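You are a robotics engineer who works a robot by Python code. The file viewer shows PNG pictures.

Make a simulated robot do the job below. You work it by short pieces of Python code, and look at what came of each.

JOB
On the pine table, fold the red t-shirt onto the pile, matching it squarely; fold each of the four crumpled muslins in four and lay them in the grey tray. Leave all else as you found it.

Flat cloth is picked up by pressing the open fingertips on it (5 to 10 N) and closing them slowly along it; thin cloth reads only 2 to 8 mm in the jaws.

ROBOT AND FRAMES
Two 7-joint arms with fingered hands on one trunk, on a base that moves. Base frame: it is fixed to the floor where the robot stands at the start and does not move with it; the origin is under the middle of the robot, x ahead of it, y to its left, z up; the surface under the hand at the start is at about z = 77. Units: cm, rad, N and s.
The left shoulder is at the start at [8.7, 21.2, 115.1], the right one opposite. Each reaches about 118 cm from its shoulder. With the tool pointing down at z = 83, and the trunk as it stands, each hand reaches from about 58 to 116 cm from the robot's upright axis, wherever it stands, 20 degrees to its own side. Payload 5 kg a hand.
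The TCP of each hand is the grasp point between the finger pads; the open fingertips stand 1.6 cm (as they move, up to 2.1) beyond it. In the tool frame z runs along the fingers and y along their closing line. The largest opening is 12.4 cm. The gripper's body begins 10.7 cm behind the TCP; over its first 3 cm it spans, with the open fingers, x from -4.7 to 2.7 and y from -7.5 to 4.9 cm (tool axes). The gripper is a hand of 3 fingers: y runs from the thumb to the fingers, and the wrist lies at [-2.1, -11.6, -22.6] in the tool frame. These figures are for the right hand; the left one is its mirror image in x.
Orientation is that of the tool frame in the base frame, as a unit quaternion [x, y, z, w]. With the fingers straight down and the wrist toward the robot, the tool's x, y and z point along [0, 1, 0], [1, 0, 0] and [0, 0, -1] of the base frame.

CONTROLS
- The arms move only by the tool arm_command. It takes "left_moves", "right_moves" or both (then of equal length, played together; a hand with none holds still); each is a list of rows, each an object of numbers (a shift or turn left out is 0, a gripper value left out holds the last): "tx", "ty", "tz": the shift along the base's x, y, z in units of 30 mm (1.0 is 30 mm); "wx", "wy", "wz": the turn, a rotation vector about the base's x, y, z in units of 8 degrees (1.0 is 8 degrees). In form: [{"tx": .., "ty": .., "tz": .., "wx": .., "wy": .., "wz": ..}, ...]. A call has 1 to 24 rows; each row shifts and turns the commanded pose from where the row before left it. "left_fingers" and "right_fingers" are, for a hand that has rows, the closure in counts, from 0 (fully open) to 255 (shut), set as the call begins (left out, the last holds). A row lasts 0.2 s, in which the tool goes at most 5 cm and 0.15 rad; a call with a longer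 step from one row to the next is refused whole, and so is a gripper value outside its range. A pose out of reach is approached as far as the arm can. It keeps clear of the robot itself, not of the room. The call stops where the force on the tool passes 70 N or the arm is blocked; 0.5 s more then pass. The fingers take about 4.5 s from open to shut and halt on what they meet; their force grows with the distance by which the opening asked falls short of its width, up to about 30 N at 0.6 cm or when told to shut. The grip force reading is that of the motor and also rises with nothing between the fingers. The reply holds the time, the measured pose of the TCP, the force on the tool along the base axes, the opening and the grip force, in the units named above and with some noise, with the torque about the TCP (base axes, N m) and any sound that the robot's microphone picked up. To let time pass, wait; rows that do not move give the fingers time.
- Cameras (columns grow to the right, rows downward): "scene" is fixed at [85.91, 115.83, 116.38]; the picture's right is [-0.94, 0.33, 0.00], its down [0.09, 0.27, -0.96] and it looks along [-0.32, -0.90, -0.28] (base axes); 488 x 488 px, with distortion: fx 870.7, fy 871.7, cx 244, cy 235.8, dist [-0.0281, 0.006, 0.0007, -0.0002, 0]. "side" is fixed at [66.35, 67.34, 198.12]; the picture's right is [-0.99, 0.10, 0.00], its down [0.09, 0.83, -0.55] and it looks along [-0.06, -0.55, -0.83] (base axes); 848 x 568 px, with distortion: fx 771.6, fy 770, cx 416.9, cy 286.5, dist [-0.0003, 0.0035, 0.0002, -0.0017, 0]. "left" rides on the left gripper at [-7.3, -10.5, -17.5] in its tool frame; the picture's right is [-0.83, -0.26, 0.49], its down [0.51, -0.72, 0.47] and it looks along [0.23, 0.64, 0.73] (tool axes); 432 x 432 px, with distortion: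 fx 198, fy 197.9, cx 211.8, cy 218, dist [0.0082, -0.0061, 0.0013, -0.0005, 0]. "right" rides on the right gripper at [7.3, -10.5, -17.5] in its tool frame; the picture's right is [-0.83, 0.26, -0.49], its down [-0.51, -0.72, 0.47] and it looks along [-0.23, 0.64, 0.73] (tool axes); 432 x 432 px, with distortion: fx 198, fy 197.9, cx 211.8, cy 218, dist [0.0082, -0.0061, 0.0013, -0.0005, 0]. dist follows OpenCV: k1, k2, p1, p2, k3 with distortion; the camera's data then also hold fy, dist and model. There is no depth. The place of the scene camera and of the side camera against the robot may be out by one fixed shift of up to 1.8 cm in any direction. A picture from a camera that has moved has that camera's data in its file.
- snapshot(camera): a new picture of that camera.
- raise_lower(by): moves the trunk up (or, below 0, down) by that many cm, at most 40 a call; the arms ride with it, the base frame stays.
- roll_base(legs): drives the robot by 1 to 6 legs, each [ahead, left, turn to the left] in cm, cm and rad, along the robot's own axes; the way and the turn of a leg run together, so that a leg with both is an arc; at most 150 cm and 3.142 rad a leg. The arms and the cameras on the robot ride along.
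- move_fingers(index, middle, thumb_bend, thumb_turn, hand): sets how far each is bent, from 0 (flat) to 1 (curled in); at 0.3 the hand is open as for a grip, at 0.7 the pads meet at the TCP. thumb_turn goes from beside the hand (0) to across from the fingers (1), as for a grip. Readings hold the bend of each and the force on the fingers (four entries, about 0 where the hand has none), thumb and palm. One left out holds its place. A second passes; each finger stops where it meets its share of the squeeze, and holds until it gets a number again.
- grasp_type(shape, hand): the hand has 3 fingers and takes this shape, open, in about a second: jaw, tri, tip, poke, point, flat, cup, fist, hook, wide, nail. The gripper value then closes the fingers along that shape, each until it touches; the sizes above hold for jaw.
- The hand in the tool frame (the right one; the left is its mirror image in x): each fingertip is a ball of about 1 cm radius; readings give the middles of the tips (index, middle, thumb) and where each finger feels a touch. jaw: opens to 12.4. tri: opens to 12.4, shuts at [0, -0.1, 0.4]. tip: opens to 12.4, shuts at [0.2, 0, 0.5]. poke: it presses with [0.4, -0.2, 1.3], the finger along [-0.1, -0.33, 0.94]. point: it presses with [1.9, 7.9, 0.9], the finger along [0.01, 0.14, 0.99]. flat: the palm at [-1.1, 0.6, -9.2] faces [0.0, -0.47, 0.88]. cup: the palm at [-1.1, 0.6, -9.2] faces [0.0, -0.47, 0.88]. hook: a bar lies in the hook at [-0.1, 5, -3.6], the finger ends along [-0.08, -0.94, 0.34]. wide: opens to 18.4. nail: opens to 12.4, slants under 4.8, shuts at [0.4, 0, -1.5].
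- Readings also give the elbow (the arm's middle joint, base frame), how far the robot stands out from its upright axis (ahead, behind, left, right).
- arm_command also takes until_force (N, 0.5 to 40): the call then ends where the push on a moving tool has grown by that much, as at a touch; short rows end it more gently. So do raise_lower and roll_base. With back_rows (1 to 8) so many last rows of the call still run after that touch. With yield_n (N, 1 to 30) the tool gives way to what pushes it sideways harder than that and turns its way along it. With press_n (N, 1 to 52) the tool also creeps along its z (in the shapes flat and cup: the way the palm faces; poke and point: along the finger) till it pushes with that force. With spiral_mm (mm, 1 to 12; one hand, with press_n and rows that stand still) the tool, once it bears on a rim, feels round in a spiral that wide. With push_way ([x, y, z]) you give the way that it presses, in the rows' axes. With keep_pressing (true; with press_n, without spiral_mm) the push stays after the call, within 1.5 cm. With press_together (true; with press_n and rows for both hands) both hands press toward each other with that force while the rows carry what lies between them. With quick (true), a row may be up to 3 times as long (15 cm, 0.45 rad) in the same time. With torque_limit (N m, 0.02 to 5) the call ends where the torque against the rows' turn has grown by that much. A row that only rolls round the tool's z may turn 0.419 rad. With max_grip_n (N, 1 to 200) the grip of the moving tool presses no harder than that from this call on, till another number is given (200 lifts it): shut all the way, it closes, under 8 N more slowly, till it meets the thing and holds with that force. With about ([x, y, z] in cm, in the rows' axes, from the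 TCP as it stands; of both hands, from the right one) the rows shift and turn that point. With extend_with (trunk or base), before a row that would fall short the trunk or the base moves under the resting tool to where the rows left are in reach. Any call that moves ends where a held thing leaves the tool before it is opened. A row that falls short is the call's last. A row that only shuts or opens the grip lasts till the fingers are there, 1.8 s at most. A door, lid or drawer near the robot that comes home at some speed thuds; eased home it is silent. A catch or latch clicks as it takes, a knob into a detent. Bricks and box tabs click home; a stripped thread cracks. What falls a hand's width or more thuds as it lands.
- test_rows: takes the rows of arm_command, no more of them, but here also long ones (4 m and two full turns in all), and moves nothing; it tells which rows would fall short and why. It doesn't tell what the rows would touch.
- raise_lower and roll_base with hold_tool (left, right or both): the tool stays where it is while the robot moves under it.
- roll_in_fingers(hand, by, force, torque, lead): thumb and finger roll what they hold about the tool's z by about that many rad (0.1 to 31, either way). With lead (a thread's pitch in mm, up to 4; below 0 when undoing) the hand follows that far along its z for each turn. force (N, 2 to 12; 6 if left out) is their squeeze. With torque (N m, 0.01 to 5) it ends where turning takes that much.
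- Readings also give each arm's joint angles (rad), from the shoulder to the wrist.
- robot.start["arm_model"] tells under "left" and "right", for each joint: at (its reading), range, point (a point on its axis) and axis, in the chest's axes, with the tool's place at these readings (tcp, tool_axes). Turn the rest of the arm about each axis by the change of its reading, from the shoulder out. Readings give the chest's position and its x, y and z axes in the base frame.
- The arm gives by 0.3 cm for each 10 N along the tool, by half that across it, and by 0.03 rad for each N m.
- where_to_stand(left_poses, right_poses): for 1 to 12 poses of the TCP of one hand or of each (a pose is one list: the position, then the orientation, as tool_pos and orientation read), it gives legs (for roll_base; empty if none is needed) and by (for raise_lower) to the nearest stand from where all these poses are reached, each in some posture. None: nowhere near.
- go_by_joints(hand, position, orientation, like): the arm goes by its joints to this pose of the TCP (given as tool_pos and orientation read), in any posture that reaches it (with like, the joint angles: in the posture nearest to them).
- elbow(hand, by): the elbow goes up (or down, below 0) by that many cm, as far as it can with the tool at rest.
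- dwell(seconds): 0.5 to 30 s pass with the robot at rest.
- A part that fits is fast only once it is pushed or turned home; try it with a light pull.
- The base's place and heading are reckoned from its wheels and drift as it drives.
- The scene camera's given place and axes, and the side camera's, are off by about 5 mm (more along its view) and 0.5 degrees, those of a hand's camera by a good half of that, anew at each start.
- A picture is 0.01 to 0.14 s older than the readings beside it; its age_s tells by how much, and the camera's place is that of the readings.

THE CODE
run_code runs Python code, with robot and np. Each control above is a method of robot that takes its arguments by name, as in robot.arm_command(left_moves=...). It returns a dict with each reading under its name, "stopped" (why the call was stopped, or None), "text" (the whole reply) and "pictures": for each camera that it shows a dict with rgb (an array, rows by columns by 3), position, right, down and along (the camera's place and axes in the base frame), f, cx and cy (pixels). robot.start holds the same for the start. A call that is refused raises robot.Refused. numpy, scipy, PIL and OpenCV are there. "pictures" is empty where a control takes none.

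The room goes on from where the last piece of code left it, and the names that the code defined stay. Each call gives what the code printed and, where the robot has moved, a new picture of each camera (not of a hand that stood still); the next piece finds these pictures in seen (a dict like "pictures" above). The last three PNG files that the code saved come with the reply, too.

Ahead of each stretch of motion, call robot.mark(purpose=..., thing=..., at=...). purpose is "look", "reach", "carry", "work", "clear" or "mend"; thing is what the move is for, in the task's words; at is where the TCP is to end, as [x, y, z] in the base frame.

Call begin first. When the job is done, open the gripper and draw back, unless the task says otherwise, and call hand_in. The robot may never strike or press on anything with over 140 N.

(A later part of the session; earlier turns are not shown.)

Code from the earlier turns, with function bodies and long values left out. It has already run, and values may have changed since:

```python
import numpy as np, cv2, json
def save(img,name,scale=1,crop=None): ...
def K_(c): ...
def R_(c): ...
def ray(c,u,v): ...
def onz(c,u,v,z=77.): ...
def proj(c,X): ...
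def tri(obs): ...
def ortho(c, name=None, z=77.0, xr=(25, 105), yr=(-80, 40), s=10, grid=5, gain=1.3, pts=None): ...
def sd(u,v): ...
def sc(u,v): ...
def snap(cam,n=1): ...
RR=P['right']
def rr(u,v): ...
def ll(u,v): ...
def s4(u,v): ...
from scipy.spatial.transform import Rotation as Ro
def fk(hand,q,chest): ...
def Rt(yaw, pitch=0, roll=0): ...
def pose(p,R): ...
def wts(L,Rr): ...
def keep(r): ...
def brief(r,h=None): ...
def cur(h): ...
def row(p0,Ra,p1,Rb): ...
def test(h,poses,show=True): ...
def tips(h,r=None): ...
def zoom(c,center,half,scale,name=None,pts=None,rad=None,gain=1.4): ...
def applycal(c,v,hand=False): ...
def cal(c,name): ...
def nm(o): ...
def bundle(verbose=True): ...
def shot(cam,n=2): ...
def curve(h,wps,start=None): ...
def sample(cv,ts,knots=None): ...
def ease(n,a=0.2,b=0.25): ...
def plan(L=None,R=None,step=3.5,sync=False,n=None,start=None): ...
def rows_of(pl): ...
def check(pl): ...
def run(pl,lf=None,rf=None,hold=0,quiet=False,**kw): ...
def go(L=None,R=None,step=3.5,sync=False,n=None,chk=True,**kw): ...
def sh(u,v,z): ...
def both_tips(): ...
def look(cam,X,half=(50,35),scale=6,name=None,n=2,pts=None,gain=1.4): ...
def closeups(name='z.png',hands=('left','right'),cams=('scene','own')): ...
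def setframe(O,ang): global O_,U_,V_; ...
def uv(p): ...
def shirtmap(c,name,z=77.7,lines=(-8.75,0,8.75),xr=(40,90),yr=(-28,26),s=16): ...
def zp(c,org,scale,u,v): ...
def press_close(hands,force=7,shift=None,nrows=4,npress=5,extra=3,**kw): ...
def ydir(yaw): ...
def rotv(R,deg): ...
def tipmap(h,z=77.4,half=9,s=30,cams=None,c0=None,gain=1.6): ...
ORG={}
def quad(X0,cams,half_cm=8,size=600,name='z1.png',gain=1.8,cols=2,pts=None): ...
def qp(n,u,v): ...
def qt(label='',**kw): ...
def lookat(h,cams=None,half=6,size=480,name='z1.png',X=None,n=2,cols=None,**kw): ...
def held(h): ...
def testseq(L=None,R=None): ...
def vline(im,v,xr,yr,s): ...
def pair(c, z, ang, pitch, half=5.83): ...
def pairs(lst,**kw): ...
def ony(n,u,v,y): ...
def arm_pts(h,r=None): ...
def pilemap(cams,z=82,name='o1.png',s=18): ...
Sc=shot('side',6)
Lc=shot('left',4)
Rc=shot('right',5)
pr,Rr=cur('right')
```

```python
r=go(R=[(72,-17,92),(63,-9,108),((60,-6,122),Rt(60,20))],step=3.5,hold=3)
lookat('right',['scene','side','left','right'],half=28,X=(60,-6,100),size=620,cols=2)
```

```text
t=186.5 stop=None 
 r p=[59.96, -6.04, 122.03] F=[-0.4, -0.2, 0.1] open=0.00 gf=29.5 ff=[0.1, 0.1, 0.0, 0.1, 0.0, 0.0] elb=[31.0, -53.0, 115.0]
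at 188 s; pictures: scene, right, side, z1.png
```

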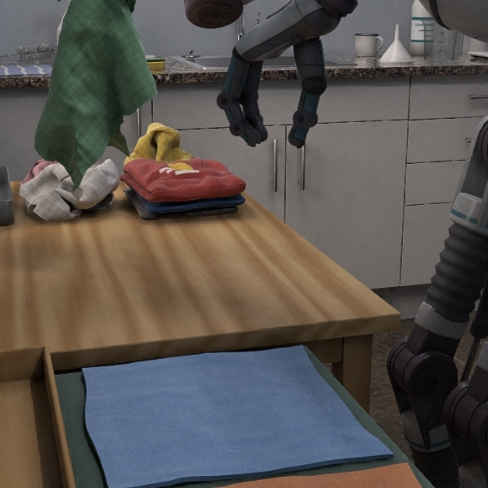

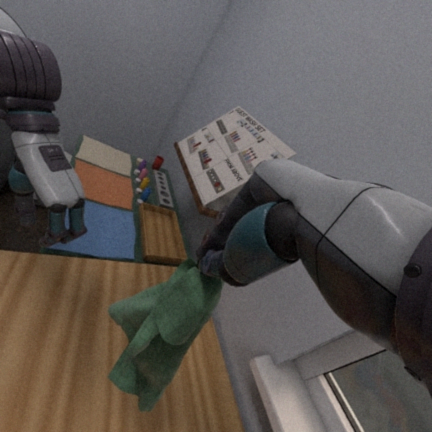

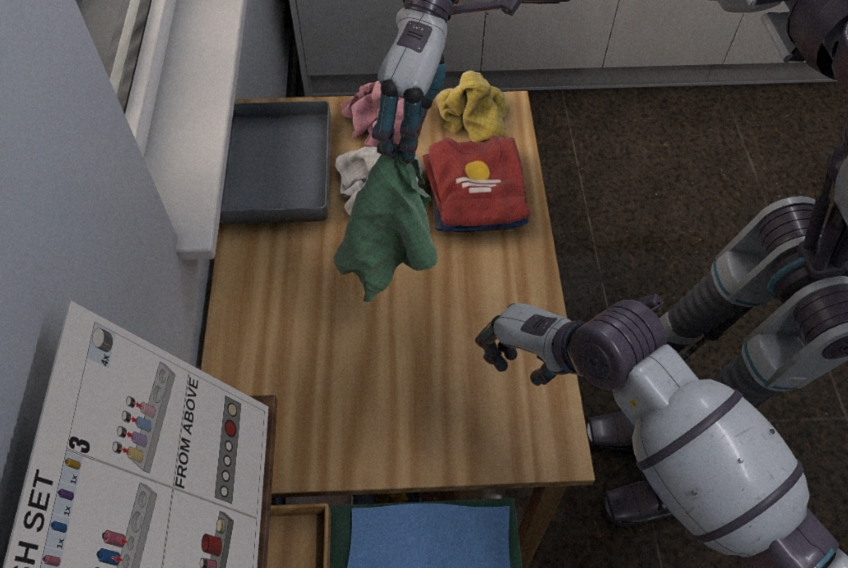

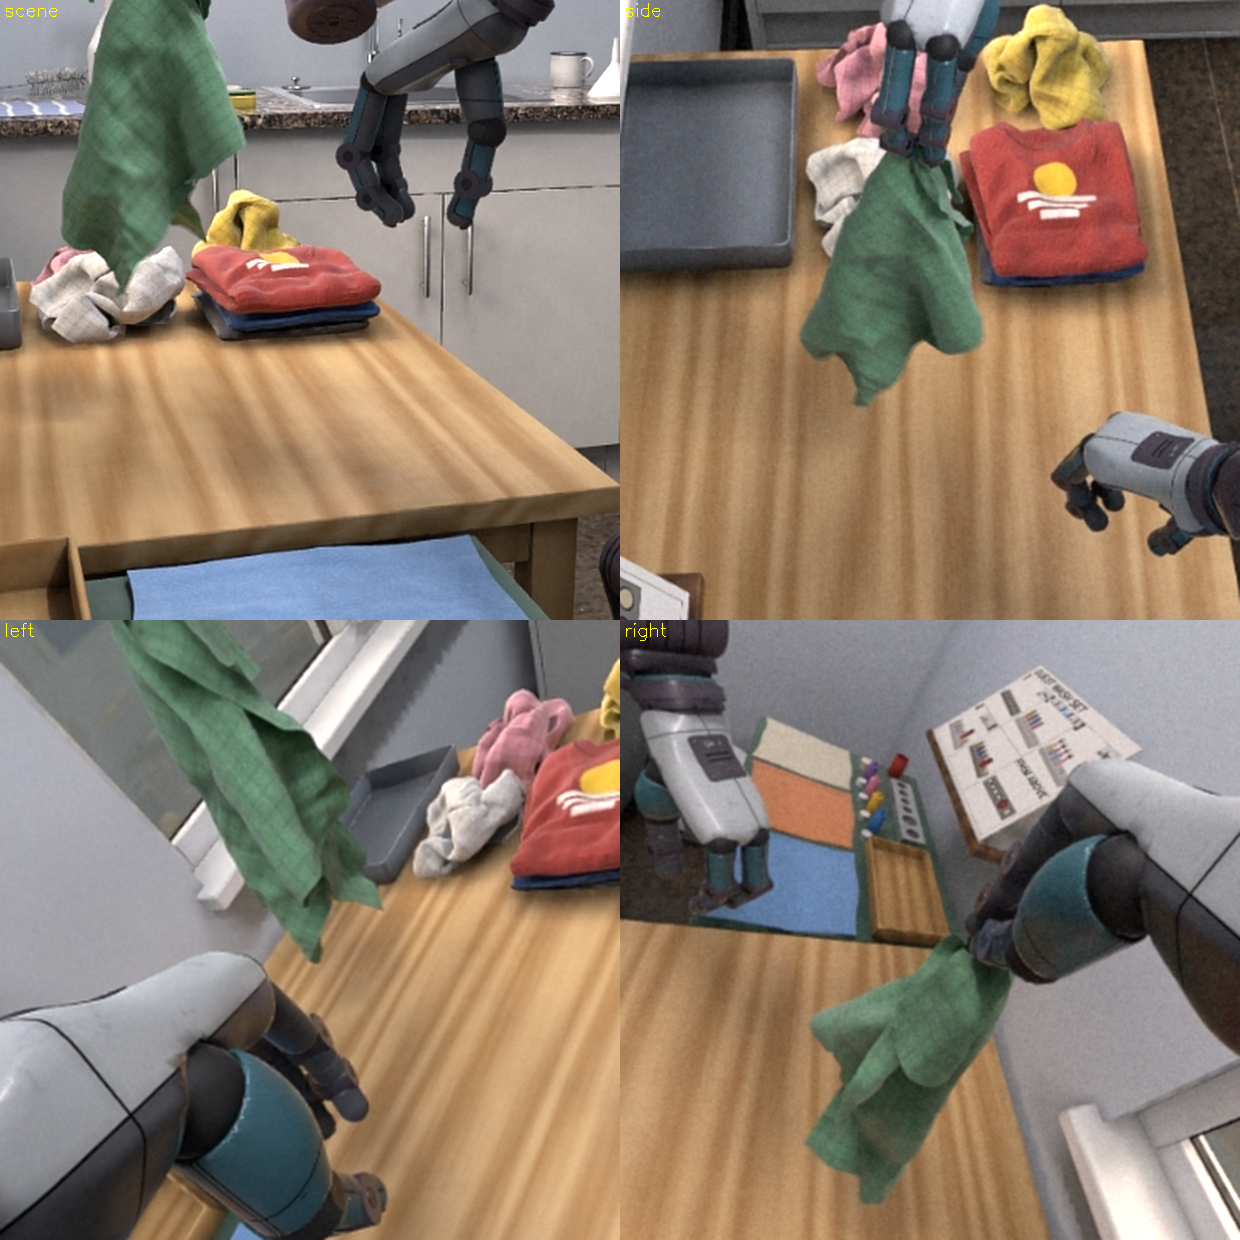

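```python
A=qt('lowest',scene=(122,292),side=(862,405),left=(316,962))
B=qt('second',scene=(205,238),left=(382,908))
D=qt('upper',side=(968,225),left=(258,672))
E=qt('lobe',scene=(243,142),side=(975,345))
print(proj(ORG['right'][0],[A,B,D,E]))
quad(np.array([60,-6,104.]),{c:shot(c,4) for c in ['scene','side','left','right']},20,700,'z1.png',cols=2,pts=np.array([A,B,D,E]))
```

```text
lowest [66.84 -4.17 88.73] [0.26 0.22 0.4 ]
second [57.86 -9.   92.02] [0.03 0.03]
upper [ 56.12  -6.85 111.94] [1.03 1.03]
lobe [ 56.39  -0.5  101.95] [0.24 0.24]
[[148.16782855 343.79461733]
 [107.30859981 381.16407766]
 [143.63797421 310.85713938]
 [115.23239523 300.44893256]]
at 189 s; pictures: z1.png
```

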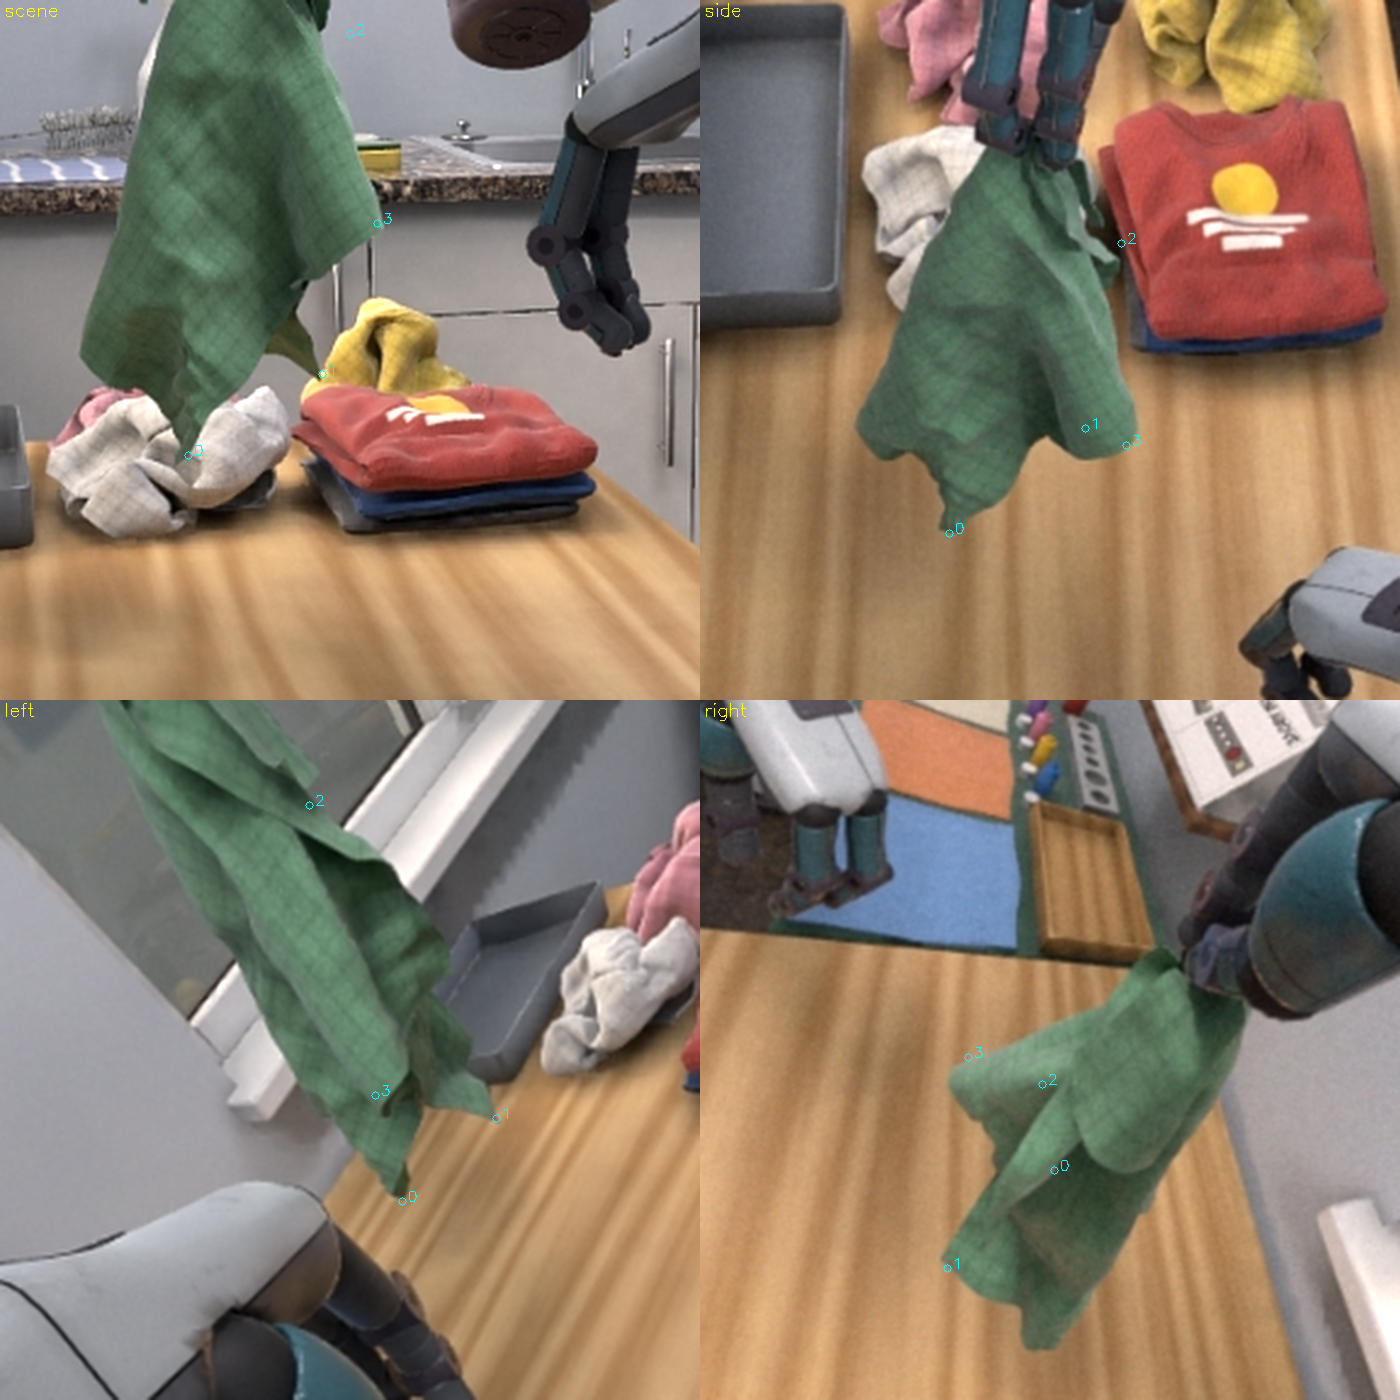

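```python
def Rh(h,az,el,roll=0):
    # fingers point to azimuth az, elevation el; closing line level; own camera on top
    a,e=np.radians([az,el]); z=np.array([np.cos(a)*np.cos(e),np.sin(a)*np.cos(e),np.sin(e)])
    up=np.array([0,0,1.])-z*z[2]; up/=np.linalg.norm(up); x=up if h=='right' else -up
    return np.stack([x,np.cross(z,x),z],1)@Ro.from_euler('z',roll,degrees=True).as_matrix()
print(Rh('left',-90,-89).round(2))
testseq(R=[((58,-6,131),Rt(140,0))])
testseq(R=[((58,-6,131),Rt(120,10))])
testseq(L=[((52,14,96),Rh('left',-75,25)),((58,1,100),Rh('left',-75,25))])
testseq(L=[((52,14,96),Rh('left',-75,25)),((58,1,100),Rh('left',-75,25)),((58,5,115),Rh('left',-75,-30)),((58,5,125),Rt(-20,20))])
testseq(R=[((55,-20,100),Rh('right',80,0)),((58,-3,98),Rh('right',80,0)),((58,-14,112),Rt(0,0))])
```

```text
[[-0.    1.    0.  ]
 [ 1.    0.   -0.02]
 [-0.02  0.   -1.  ]]
OK
OK
OK
OK
OK
at 189 s; pictures: scene, side
```

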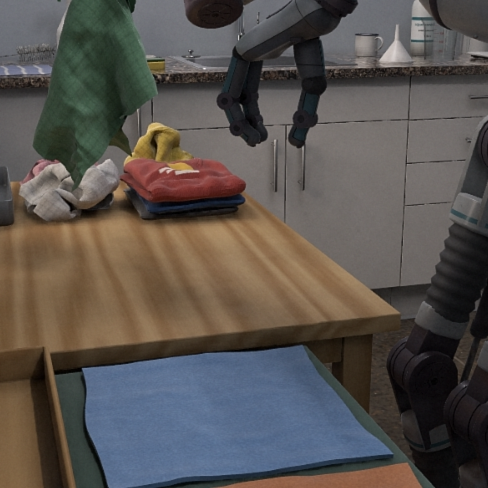

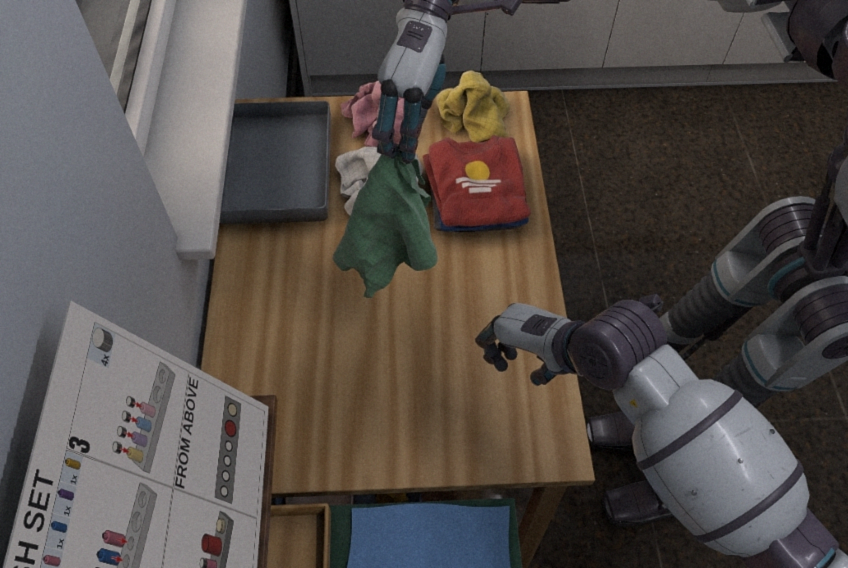

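```python
robot.mark(purpose='reach',thing='green muslin (lowest corner)',at=[57,0,100])
r=go(R=[((57,-8,131),Rt(130,20))],L=[((53,13,98.5),Rh('left',-75,22))],step=3,lf=150,hold=4)
print(arm_pts('left').round(0))
lookat('right',['scene','side','left','right'],half=16,X=(58,-3,105),size=620,cols=2)
```

```text
t=193.4 stop=None 
 l p=[53.03, 13.04, 98.51] F=[-0.2, 1.4, 0.1] open=5.02 gf=0.1 ff=[0.0, 0.0, 0.0, 0.1, 0.0, 0.1] elb=[-7.0, 35.0, 91.0] 
 r p=[57.03, -7.98, 130.92] F=[-0.4, -0.1, -0.1] open=0.00 gf=29.9 ff=[0.0, 0.0, 0.0, 0.1, 0.0, 0.0] elb=[42.0, -44.0, 124.0]
[[  2.  13. 136.]
 [  2.  21. 136.]
 [ -2.  25. 123.]
 [ -7.  35.  91.]
 [  7.  34.  88.]
 [ 37.  30.  88.]
 [ 41.  26.  90.]]
at 193 s; pictures: scene, right, left, side, z1.png
```

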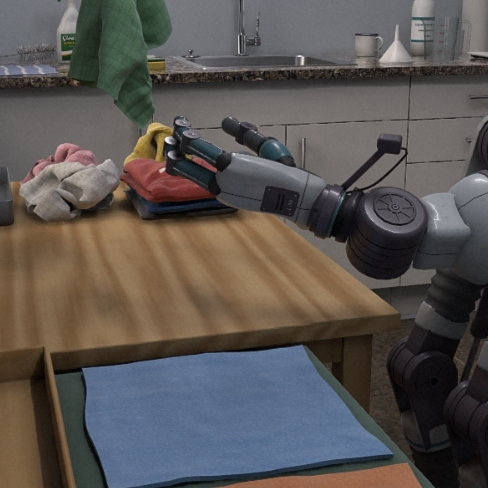

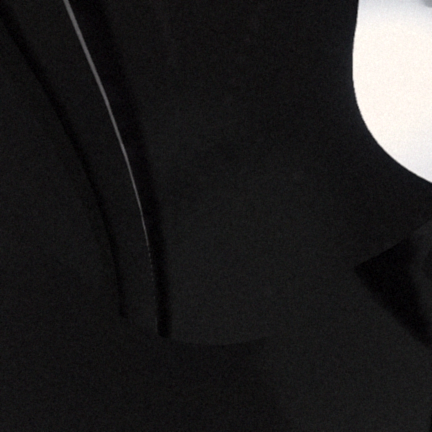

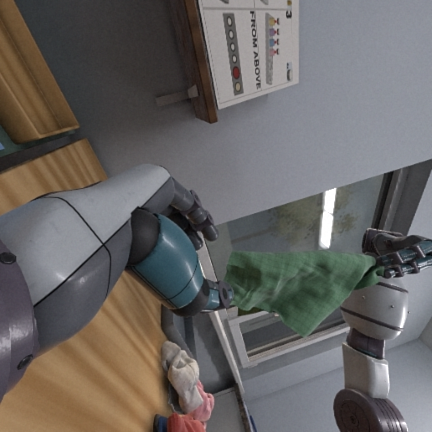

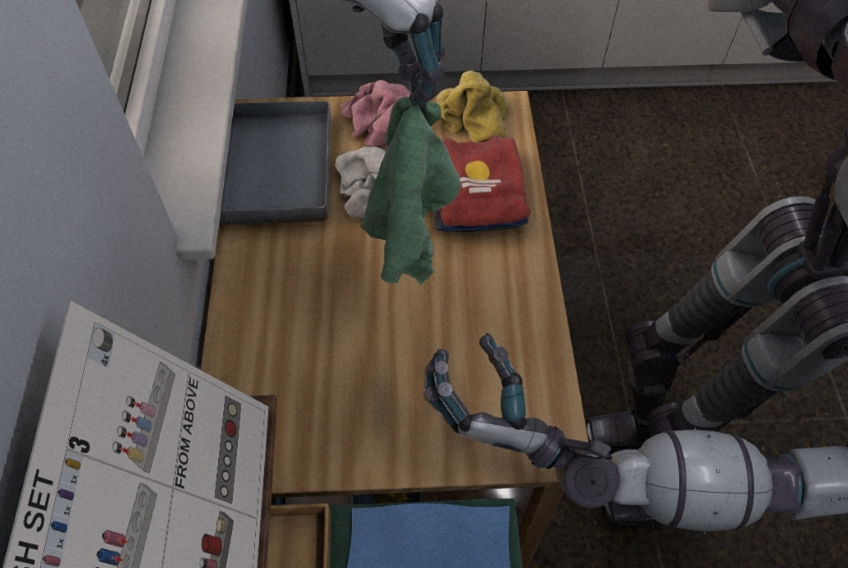

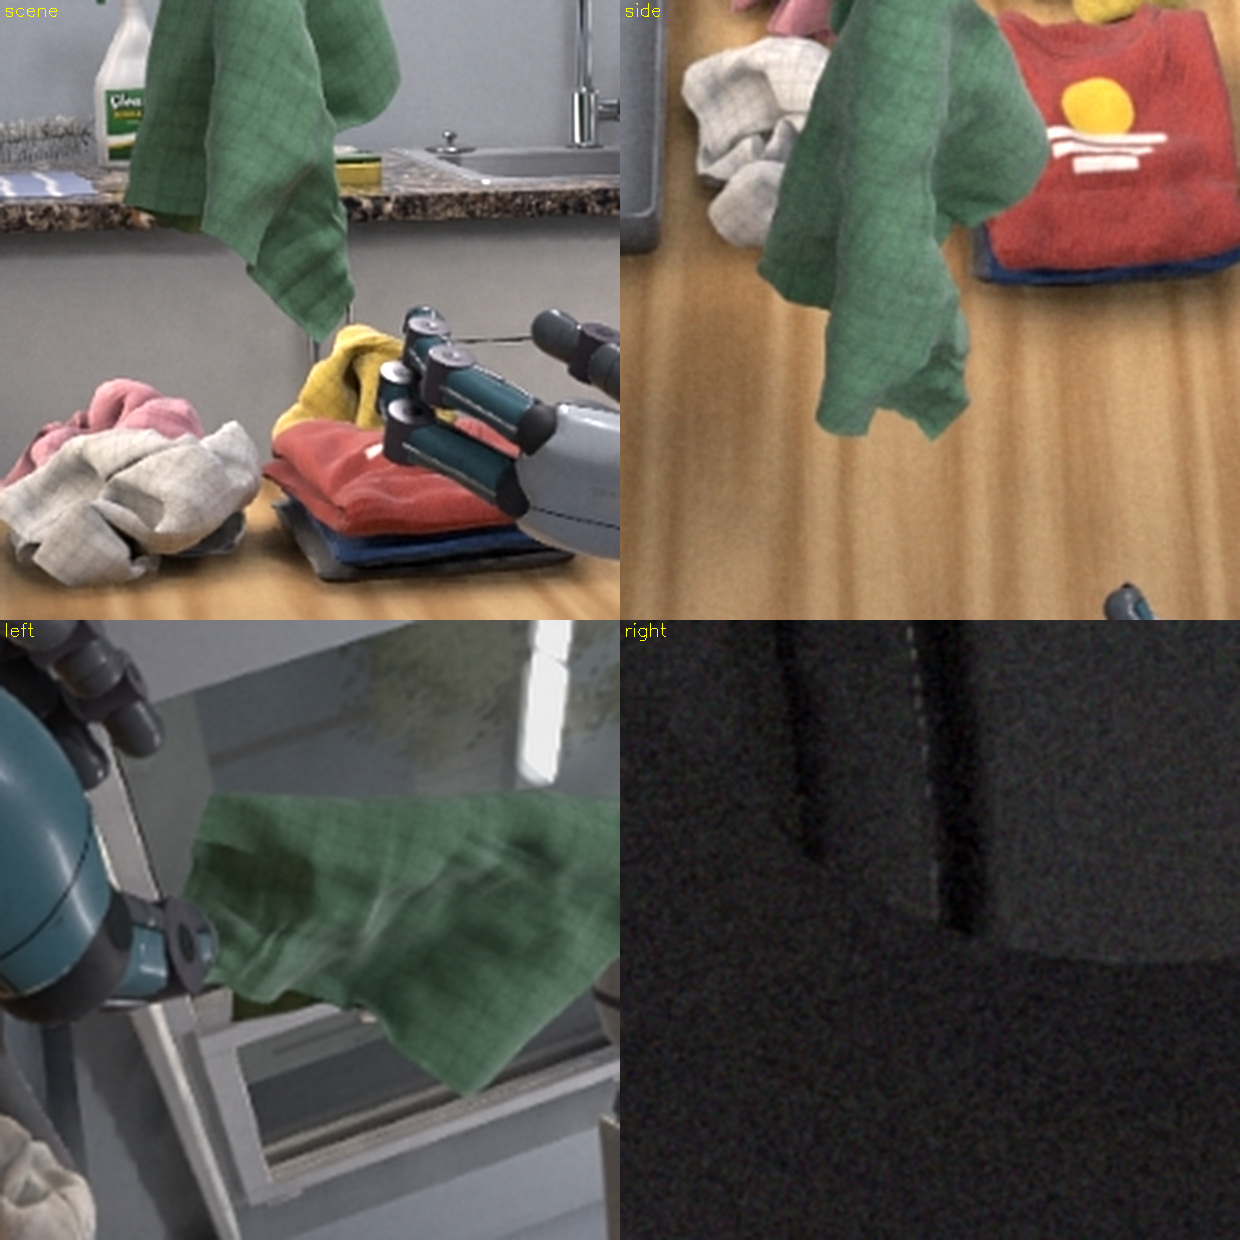

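```python
A=qt('tip',scene=(320,342),side=(932,440))
B=qt('right edge',scene=(353,295),side=(968,398))
B2=qt('right edge up',scene=(335,135),side=(940,240))
D=qt('left edge',scene=(248,268),side=(880,405))
E=qt('pleat',scene=(258,262),side=(865,433))
F=qt('pleat2',scene=(205,230),side=(820,425))
G=qt('B?',scene=(400,80),side=(1048,160),left=(470,1095))
quad(np.array([57,-3,101.]),{c:shot(c,4) for c in ['scene','side','left']},9,500,'z1.png',cols=3,pts=np.array([A,B,D,E,F,B2]))
```

```text
tip [58.33 -0.55 96.96] [0.03 0.03]
right edge [56.29 -1.58 99.15] [0.02 0.02]
right edge up [ 56.7   -5.9  107.05] [0.67 0.67]
left edge [ 61.49  -0.57 100.82] [0.45 0.45]
pleat [ 61.96   1.67 101.45] [0.06 0.06]
pleat2 [ 64.41   2.02 103.12] [0.11 0.11]
B? [ 51.39  -8.98 109.57] [0.2  0.19 0.3 ]
at 193 s; pictures: z1.png
```

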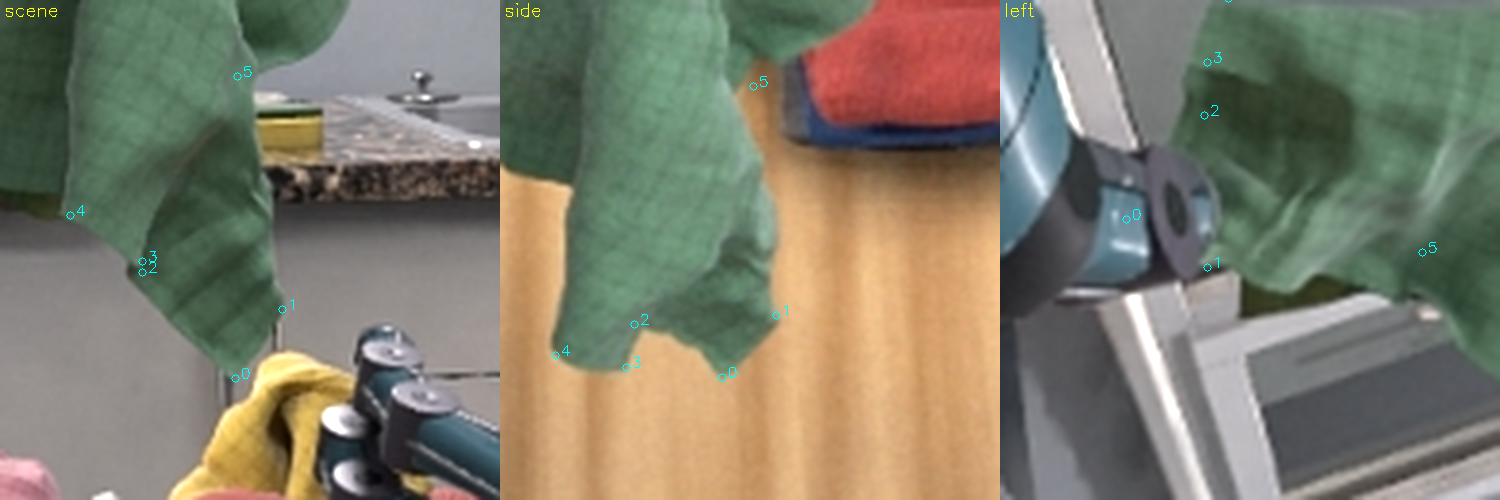

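```python
Rg=Rh('left',-8,22); g=np.array([58.2,-0.9,99.1])
pl_=plan(L=[(49.5,7,97),(g-7*Rg[:,2],Rg),(g,Rg)],step=2.5); print(check(pl_))
r=run(pl_,hold=1); print(arm_pts('left').round(0))
lookat('left',['scene','side','left'],half=7,size=500)
```

```text
left hand would fall short: row 6, 7, 8, 9, 10, 11, 12, 13 (row 6: the arm would meet the robot's body; short by 1.2 cm and 0.105 rad; another posture of the arm reaches the last pose; with extend_with the robot looks for a place from which the rows are in reach)
left fingertips at the last pose, as now bent (base frame): [[58.8, 2.5, 100.1], [59.6, 2.4, 97.9], [57.9, -4.5, 99.2]]
False
t=195.9 stop=None 
 l p=[49.93, 9.04, 97.37] F=[-0.3, 1.5, 0.0] open=5.02 gf=0.1 ff=[0.0, 0.0, 0.1, 0.0, 0.0, 0.0] elb=[-15.0, 21.0, 91.0]
[[  2.  13. 136.]
 [  2.  21. 136.]
 [ -4.  21. 123.]
 [-15.  21.  91.]
 [ -1.  20.  88.]
 [ 29.  18.  87.]
 [ 34.  17.  89.]]
at 196 s; pictures: scene, left, side, z1.png
```

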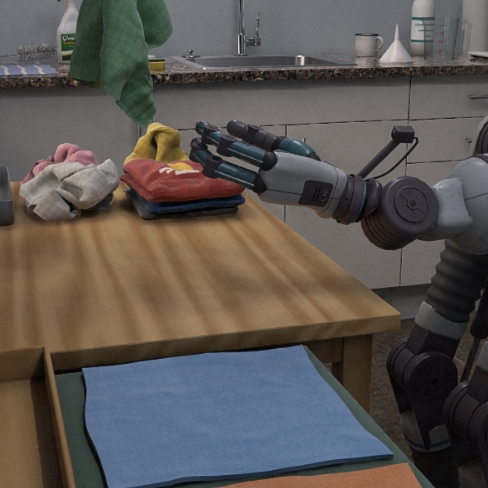

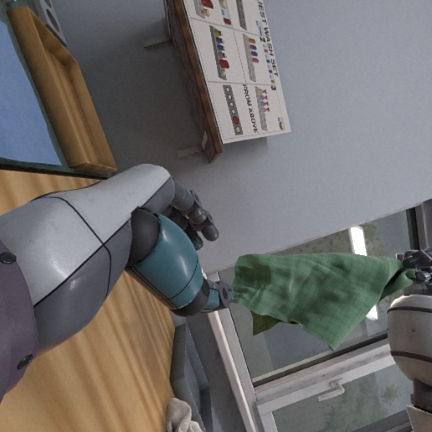

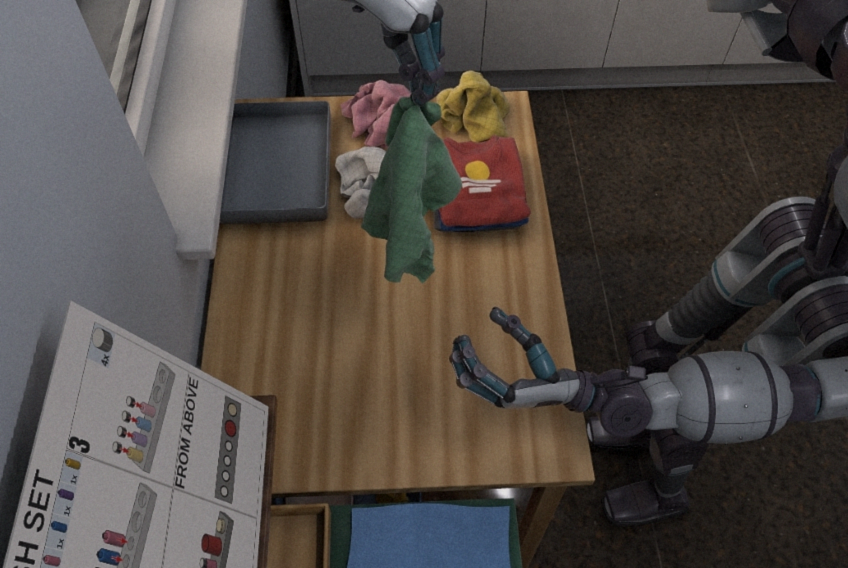

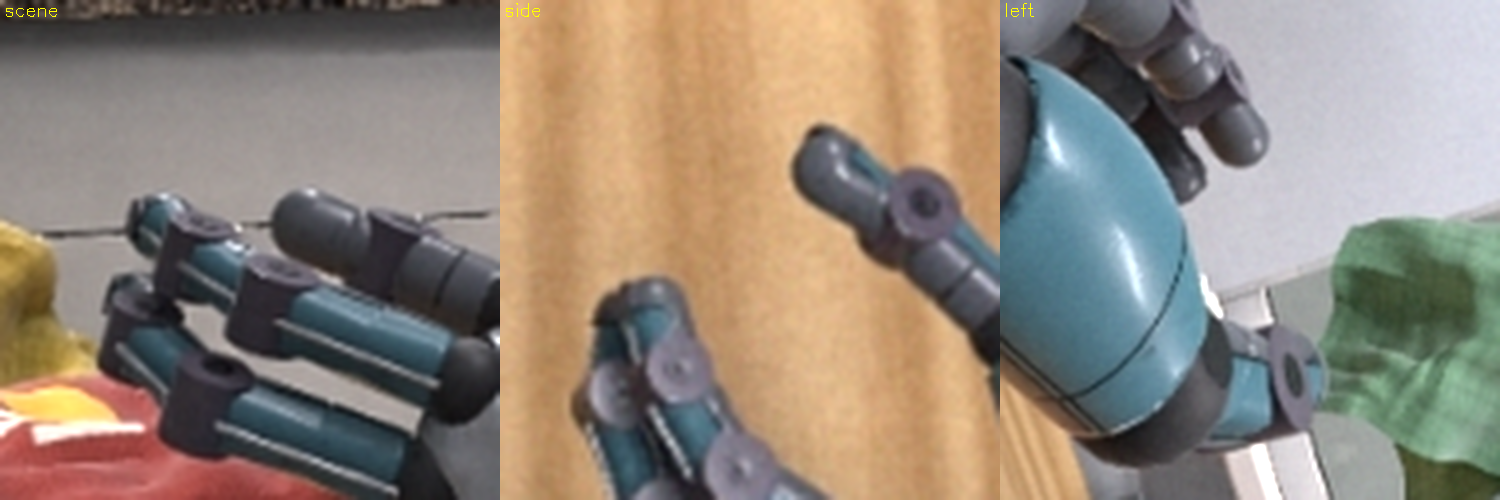

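```python
print(np.round(cur('left')[1],2))
r=go(R=[((53,-2.5,131.5),Rt(70,20))],step=2,hold=5)
lookat('right',['scene','side','left','right'],half=11,X=(60,0,102),size=560,cols=2,n=3)
```

```text
[[ 0.22  0.8   0.55]
 [-0.29  0.6  -0.75]
 [-0.93  0.    0.37]]
t=199.3 stop=None 
 r p=[52.93, -2.53, 131.51] F=[0.0, -0.3, -0.2] open=0.00 gf=29.9 ff=[0.1, 0.0, 0.1, 0.0, 0.0, 0.0] elb=[34.0, -55.0, 125.0]
at 200 s; pictures: scene, right, side, z1.png
```

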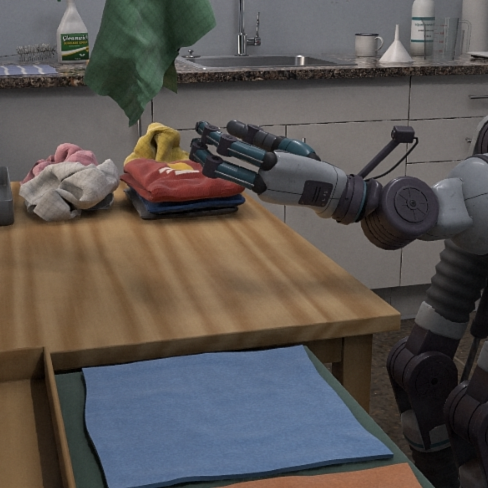

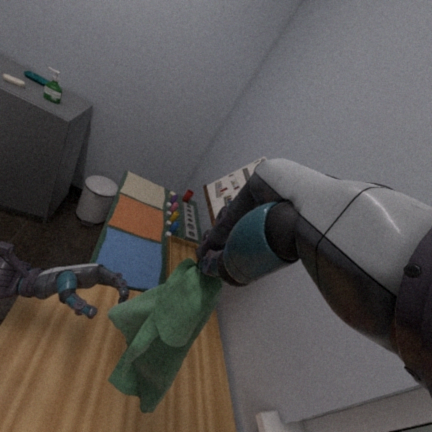

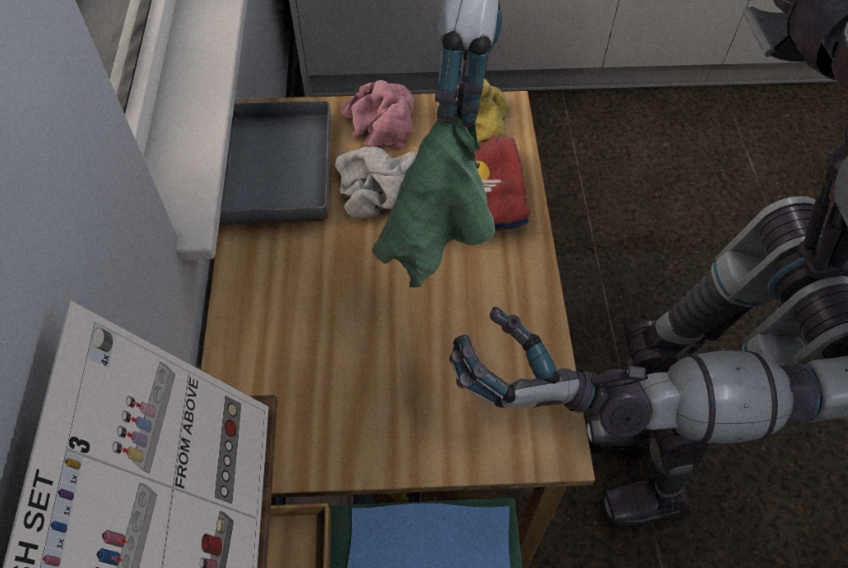

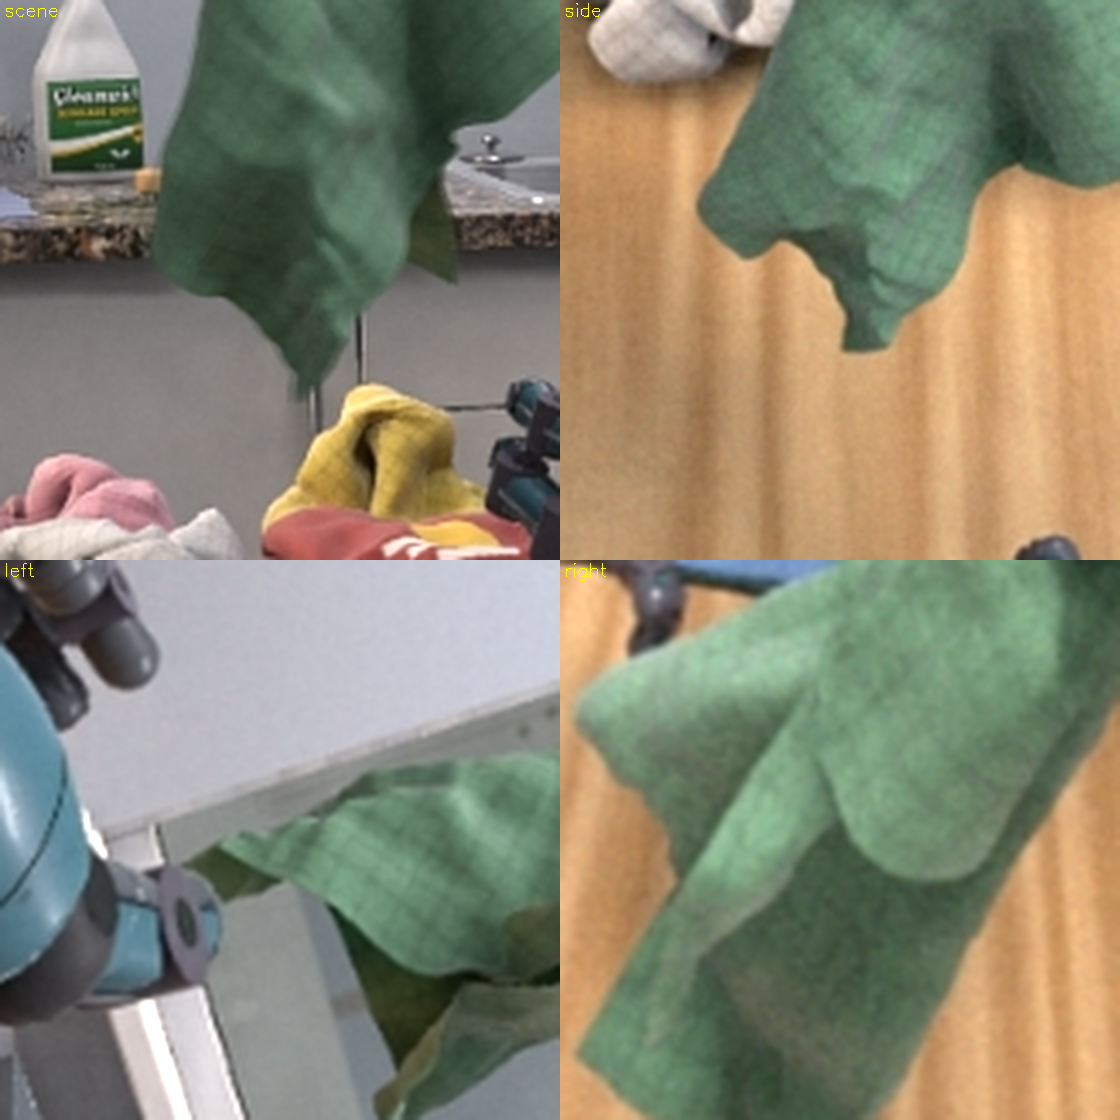

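```python
A=qt('tip',scene=(303,397),side=(843,351))
B=qt('near edge',scene=(340,352),side=(888,347),left=(222,845))
D=qt('far edge',scene=(225,297),side=(785,242))
Rz=Ro.from_euler('z',-60,degrees=True).as_matrix()
for X in ([58.33,-0.55,96.96],[56.29,-1.58,99.15],[61.49,-0.57,100.82]): print((Rz@(np.array(X)-[57.03,-7.98,130.92])+cur('right')[0]).round(2))
```

```text
tip [59.75  0.32 97.58] [0.36 0.36]
near edge [58.34  1.67 99.53] [0.19 0.18 0.09]
far edge [ 61.91  -2.74 101.2 ] [0.18 0.18]
[6.001e+01 6.000e-02 9.755e+01]
[58.1   1.31 99.74]
[ 61.58  -2.69 101.41]
at 200 s; pictures: none, as the robot has not moved
```

```python
Rg=Rh('left',-53,22); g=np.array([59.9,-0.2,99.7])
r=go(L=[(g-6*Rg[:,2],Rg),(g,Rg)],step=2.2,lf=165,hold=1)
lookat('left',['scene','side','left'],half=7,size=500)
```

```text
left hand would fall short: row 5, 6, 7, 8 (row 5: the arm would meet the robot's body; short by 1.7 cm and 0.0 rad; another posture of the arm reaches the last pose; with extend_with the robot looks for a place from which the rows are in reach)
left fingertips at the last pose, as now bent (base frame): [[62.7, 1.9, 100.7], [63.2, 1.2, 98.4], [57.2, -2.5, 99.8]]
Traceback (most recent call last):
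  File "code77", line 3, in <module>
    r=go(L=[(g-6*Rg[:,2],Rg),(g,Rg)],step=2.2,lf=165,hold=1)
  File "code10", line 65, in go
    if chk and not check(pl): raise RuntimeError('out of reach')
                              ^^^^^^^^^^^^^^^^^^^^^^^^^^^^^^^^^^
RuntimeError: out of reach
at 200 s; pictures: scene, side
```

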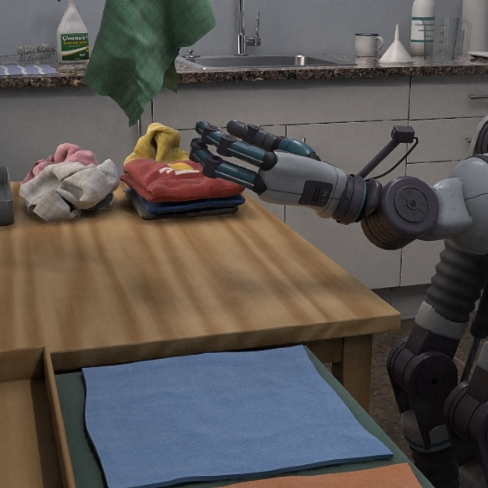

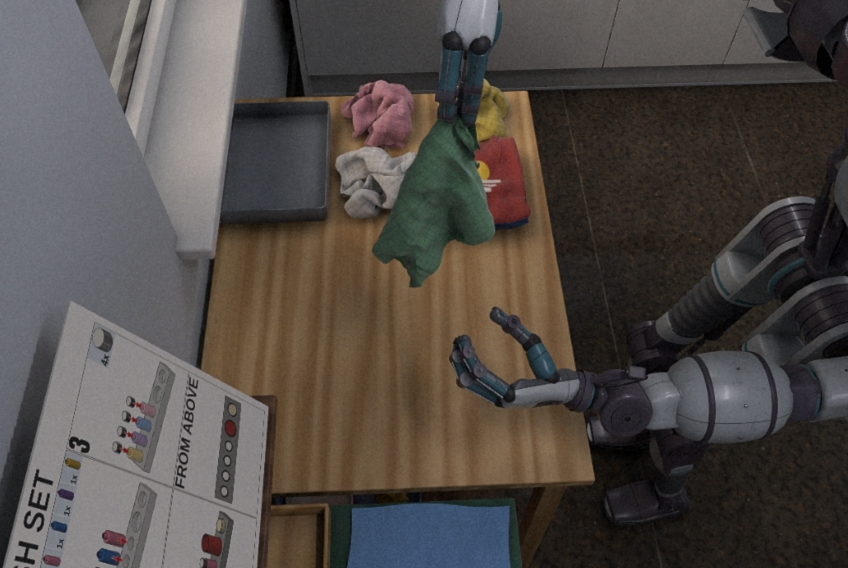

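```python
r=keep(robot.elbow(hand='left',by=6)); brief(r,'left')
r=go(L=[(g-6*Rg[:,2],Rg),(g,Rg)],step=2.2,lf=165,hold=1)
lookat('left',['scene','side','left'],half=7,size=500)
```

```text
t=200.6 stop=None 
 l p=[49.93, 9.04, 97.37] F=[-0.3, 1.7, 0.1] open=5.02 gf=0.0 ff=[0.1, 0.0, 0.0, 0.1, 0.0, 0.0] elb=[-15.0, 21.0, 92.0]
left hand would fall short: row 5, 6, 7, 8 (row 5: the arm would meet the robot's body; short by 1.7 cm and 0.0 rad; another posture of the arm reaches the last pose; with extend_with the robot looks for a place from which the rows are in reach)
left fingertips at the last pose, as now bent (base frame): [[62.7, 1.9, 100.7], [63.2, 1.2, 98.4], [57.2, -2.5, 99.8]]
Traceback (most recent call last):
  File "code78", line 3, in <module>
    r=go(L=[(g-6*Rg[:,2],Rg),(g,Rg)],step=2.2,lf=165,hold=1)
  File "code10", line 65, in go
    if chk and not check(pl): raise RuntimeError('out of reach')
                              ^^^^^^^^^^^^^^^^^^^^^^^^^^^^^^^^^^
RuntimeError: out of reach
at 201 s; pictures: scene, side
```

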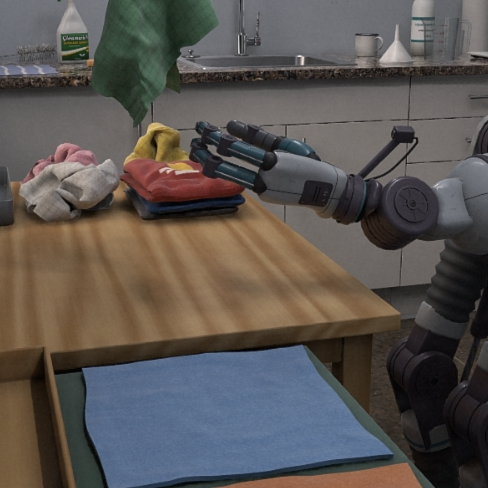

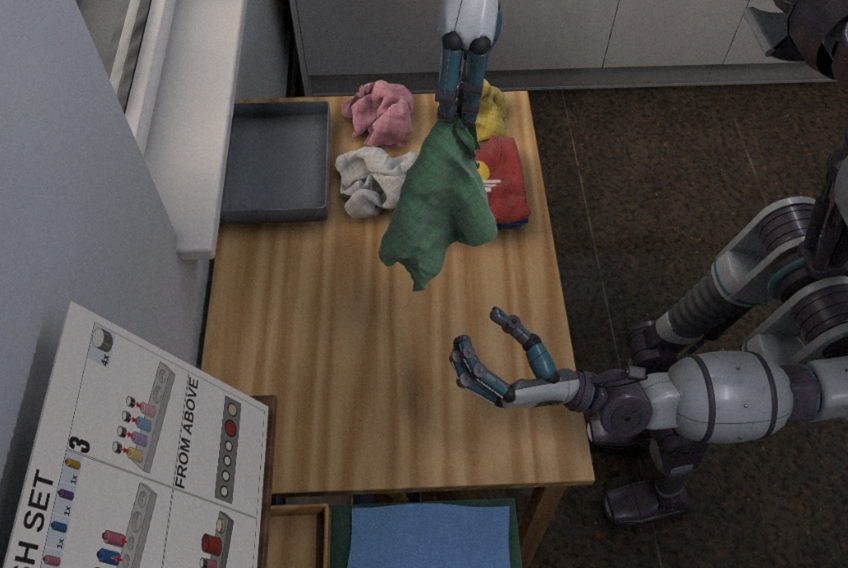

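```python
g=np.array([59.9,7.3,99.7]); pr,Rr=cur('right')
testseq(L=[(g-6*Rg[:,2],Rg),(g,Rg)])
r=go(L=[(g-7*Rg[:,2],Rg)],R=[(pr+[0,7.5,0],Rr)],n=10,lf=160,hold=4)
lookat('left',['scene','side','left'],half=8,size=500,X=g,n=1,pts=np.array([g,g-[0,-0.4,2.1]]))
```

```text
OK
t=203.7 stop=None 
 l p=[55.94, 12.56, 97.08] F=[-0.4, 1.3, 0.1] open=4.62 gf=0.1 ff=[0.1, 0.0, 0.1, 0.0, 0.0, 0.1] elb=[-10.0, 23.0, 90.0] 
 r p=[52.94, 5.0, 131.44] F=[-0.1, 0.0, -0.3] open=0.00 gf=29.6 ff=[0.1, 0.0, 0.0, 0.1, 0.0, 0.0] elb=[39.0, -50.0, 126.0]
at 204 s; pictures: scene, right, left, side, z1.png
```

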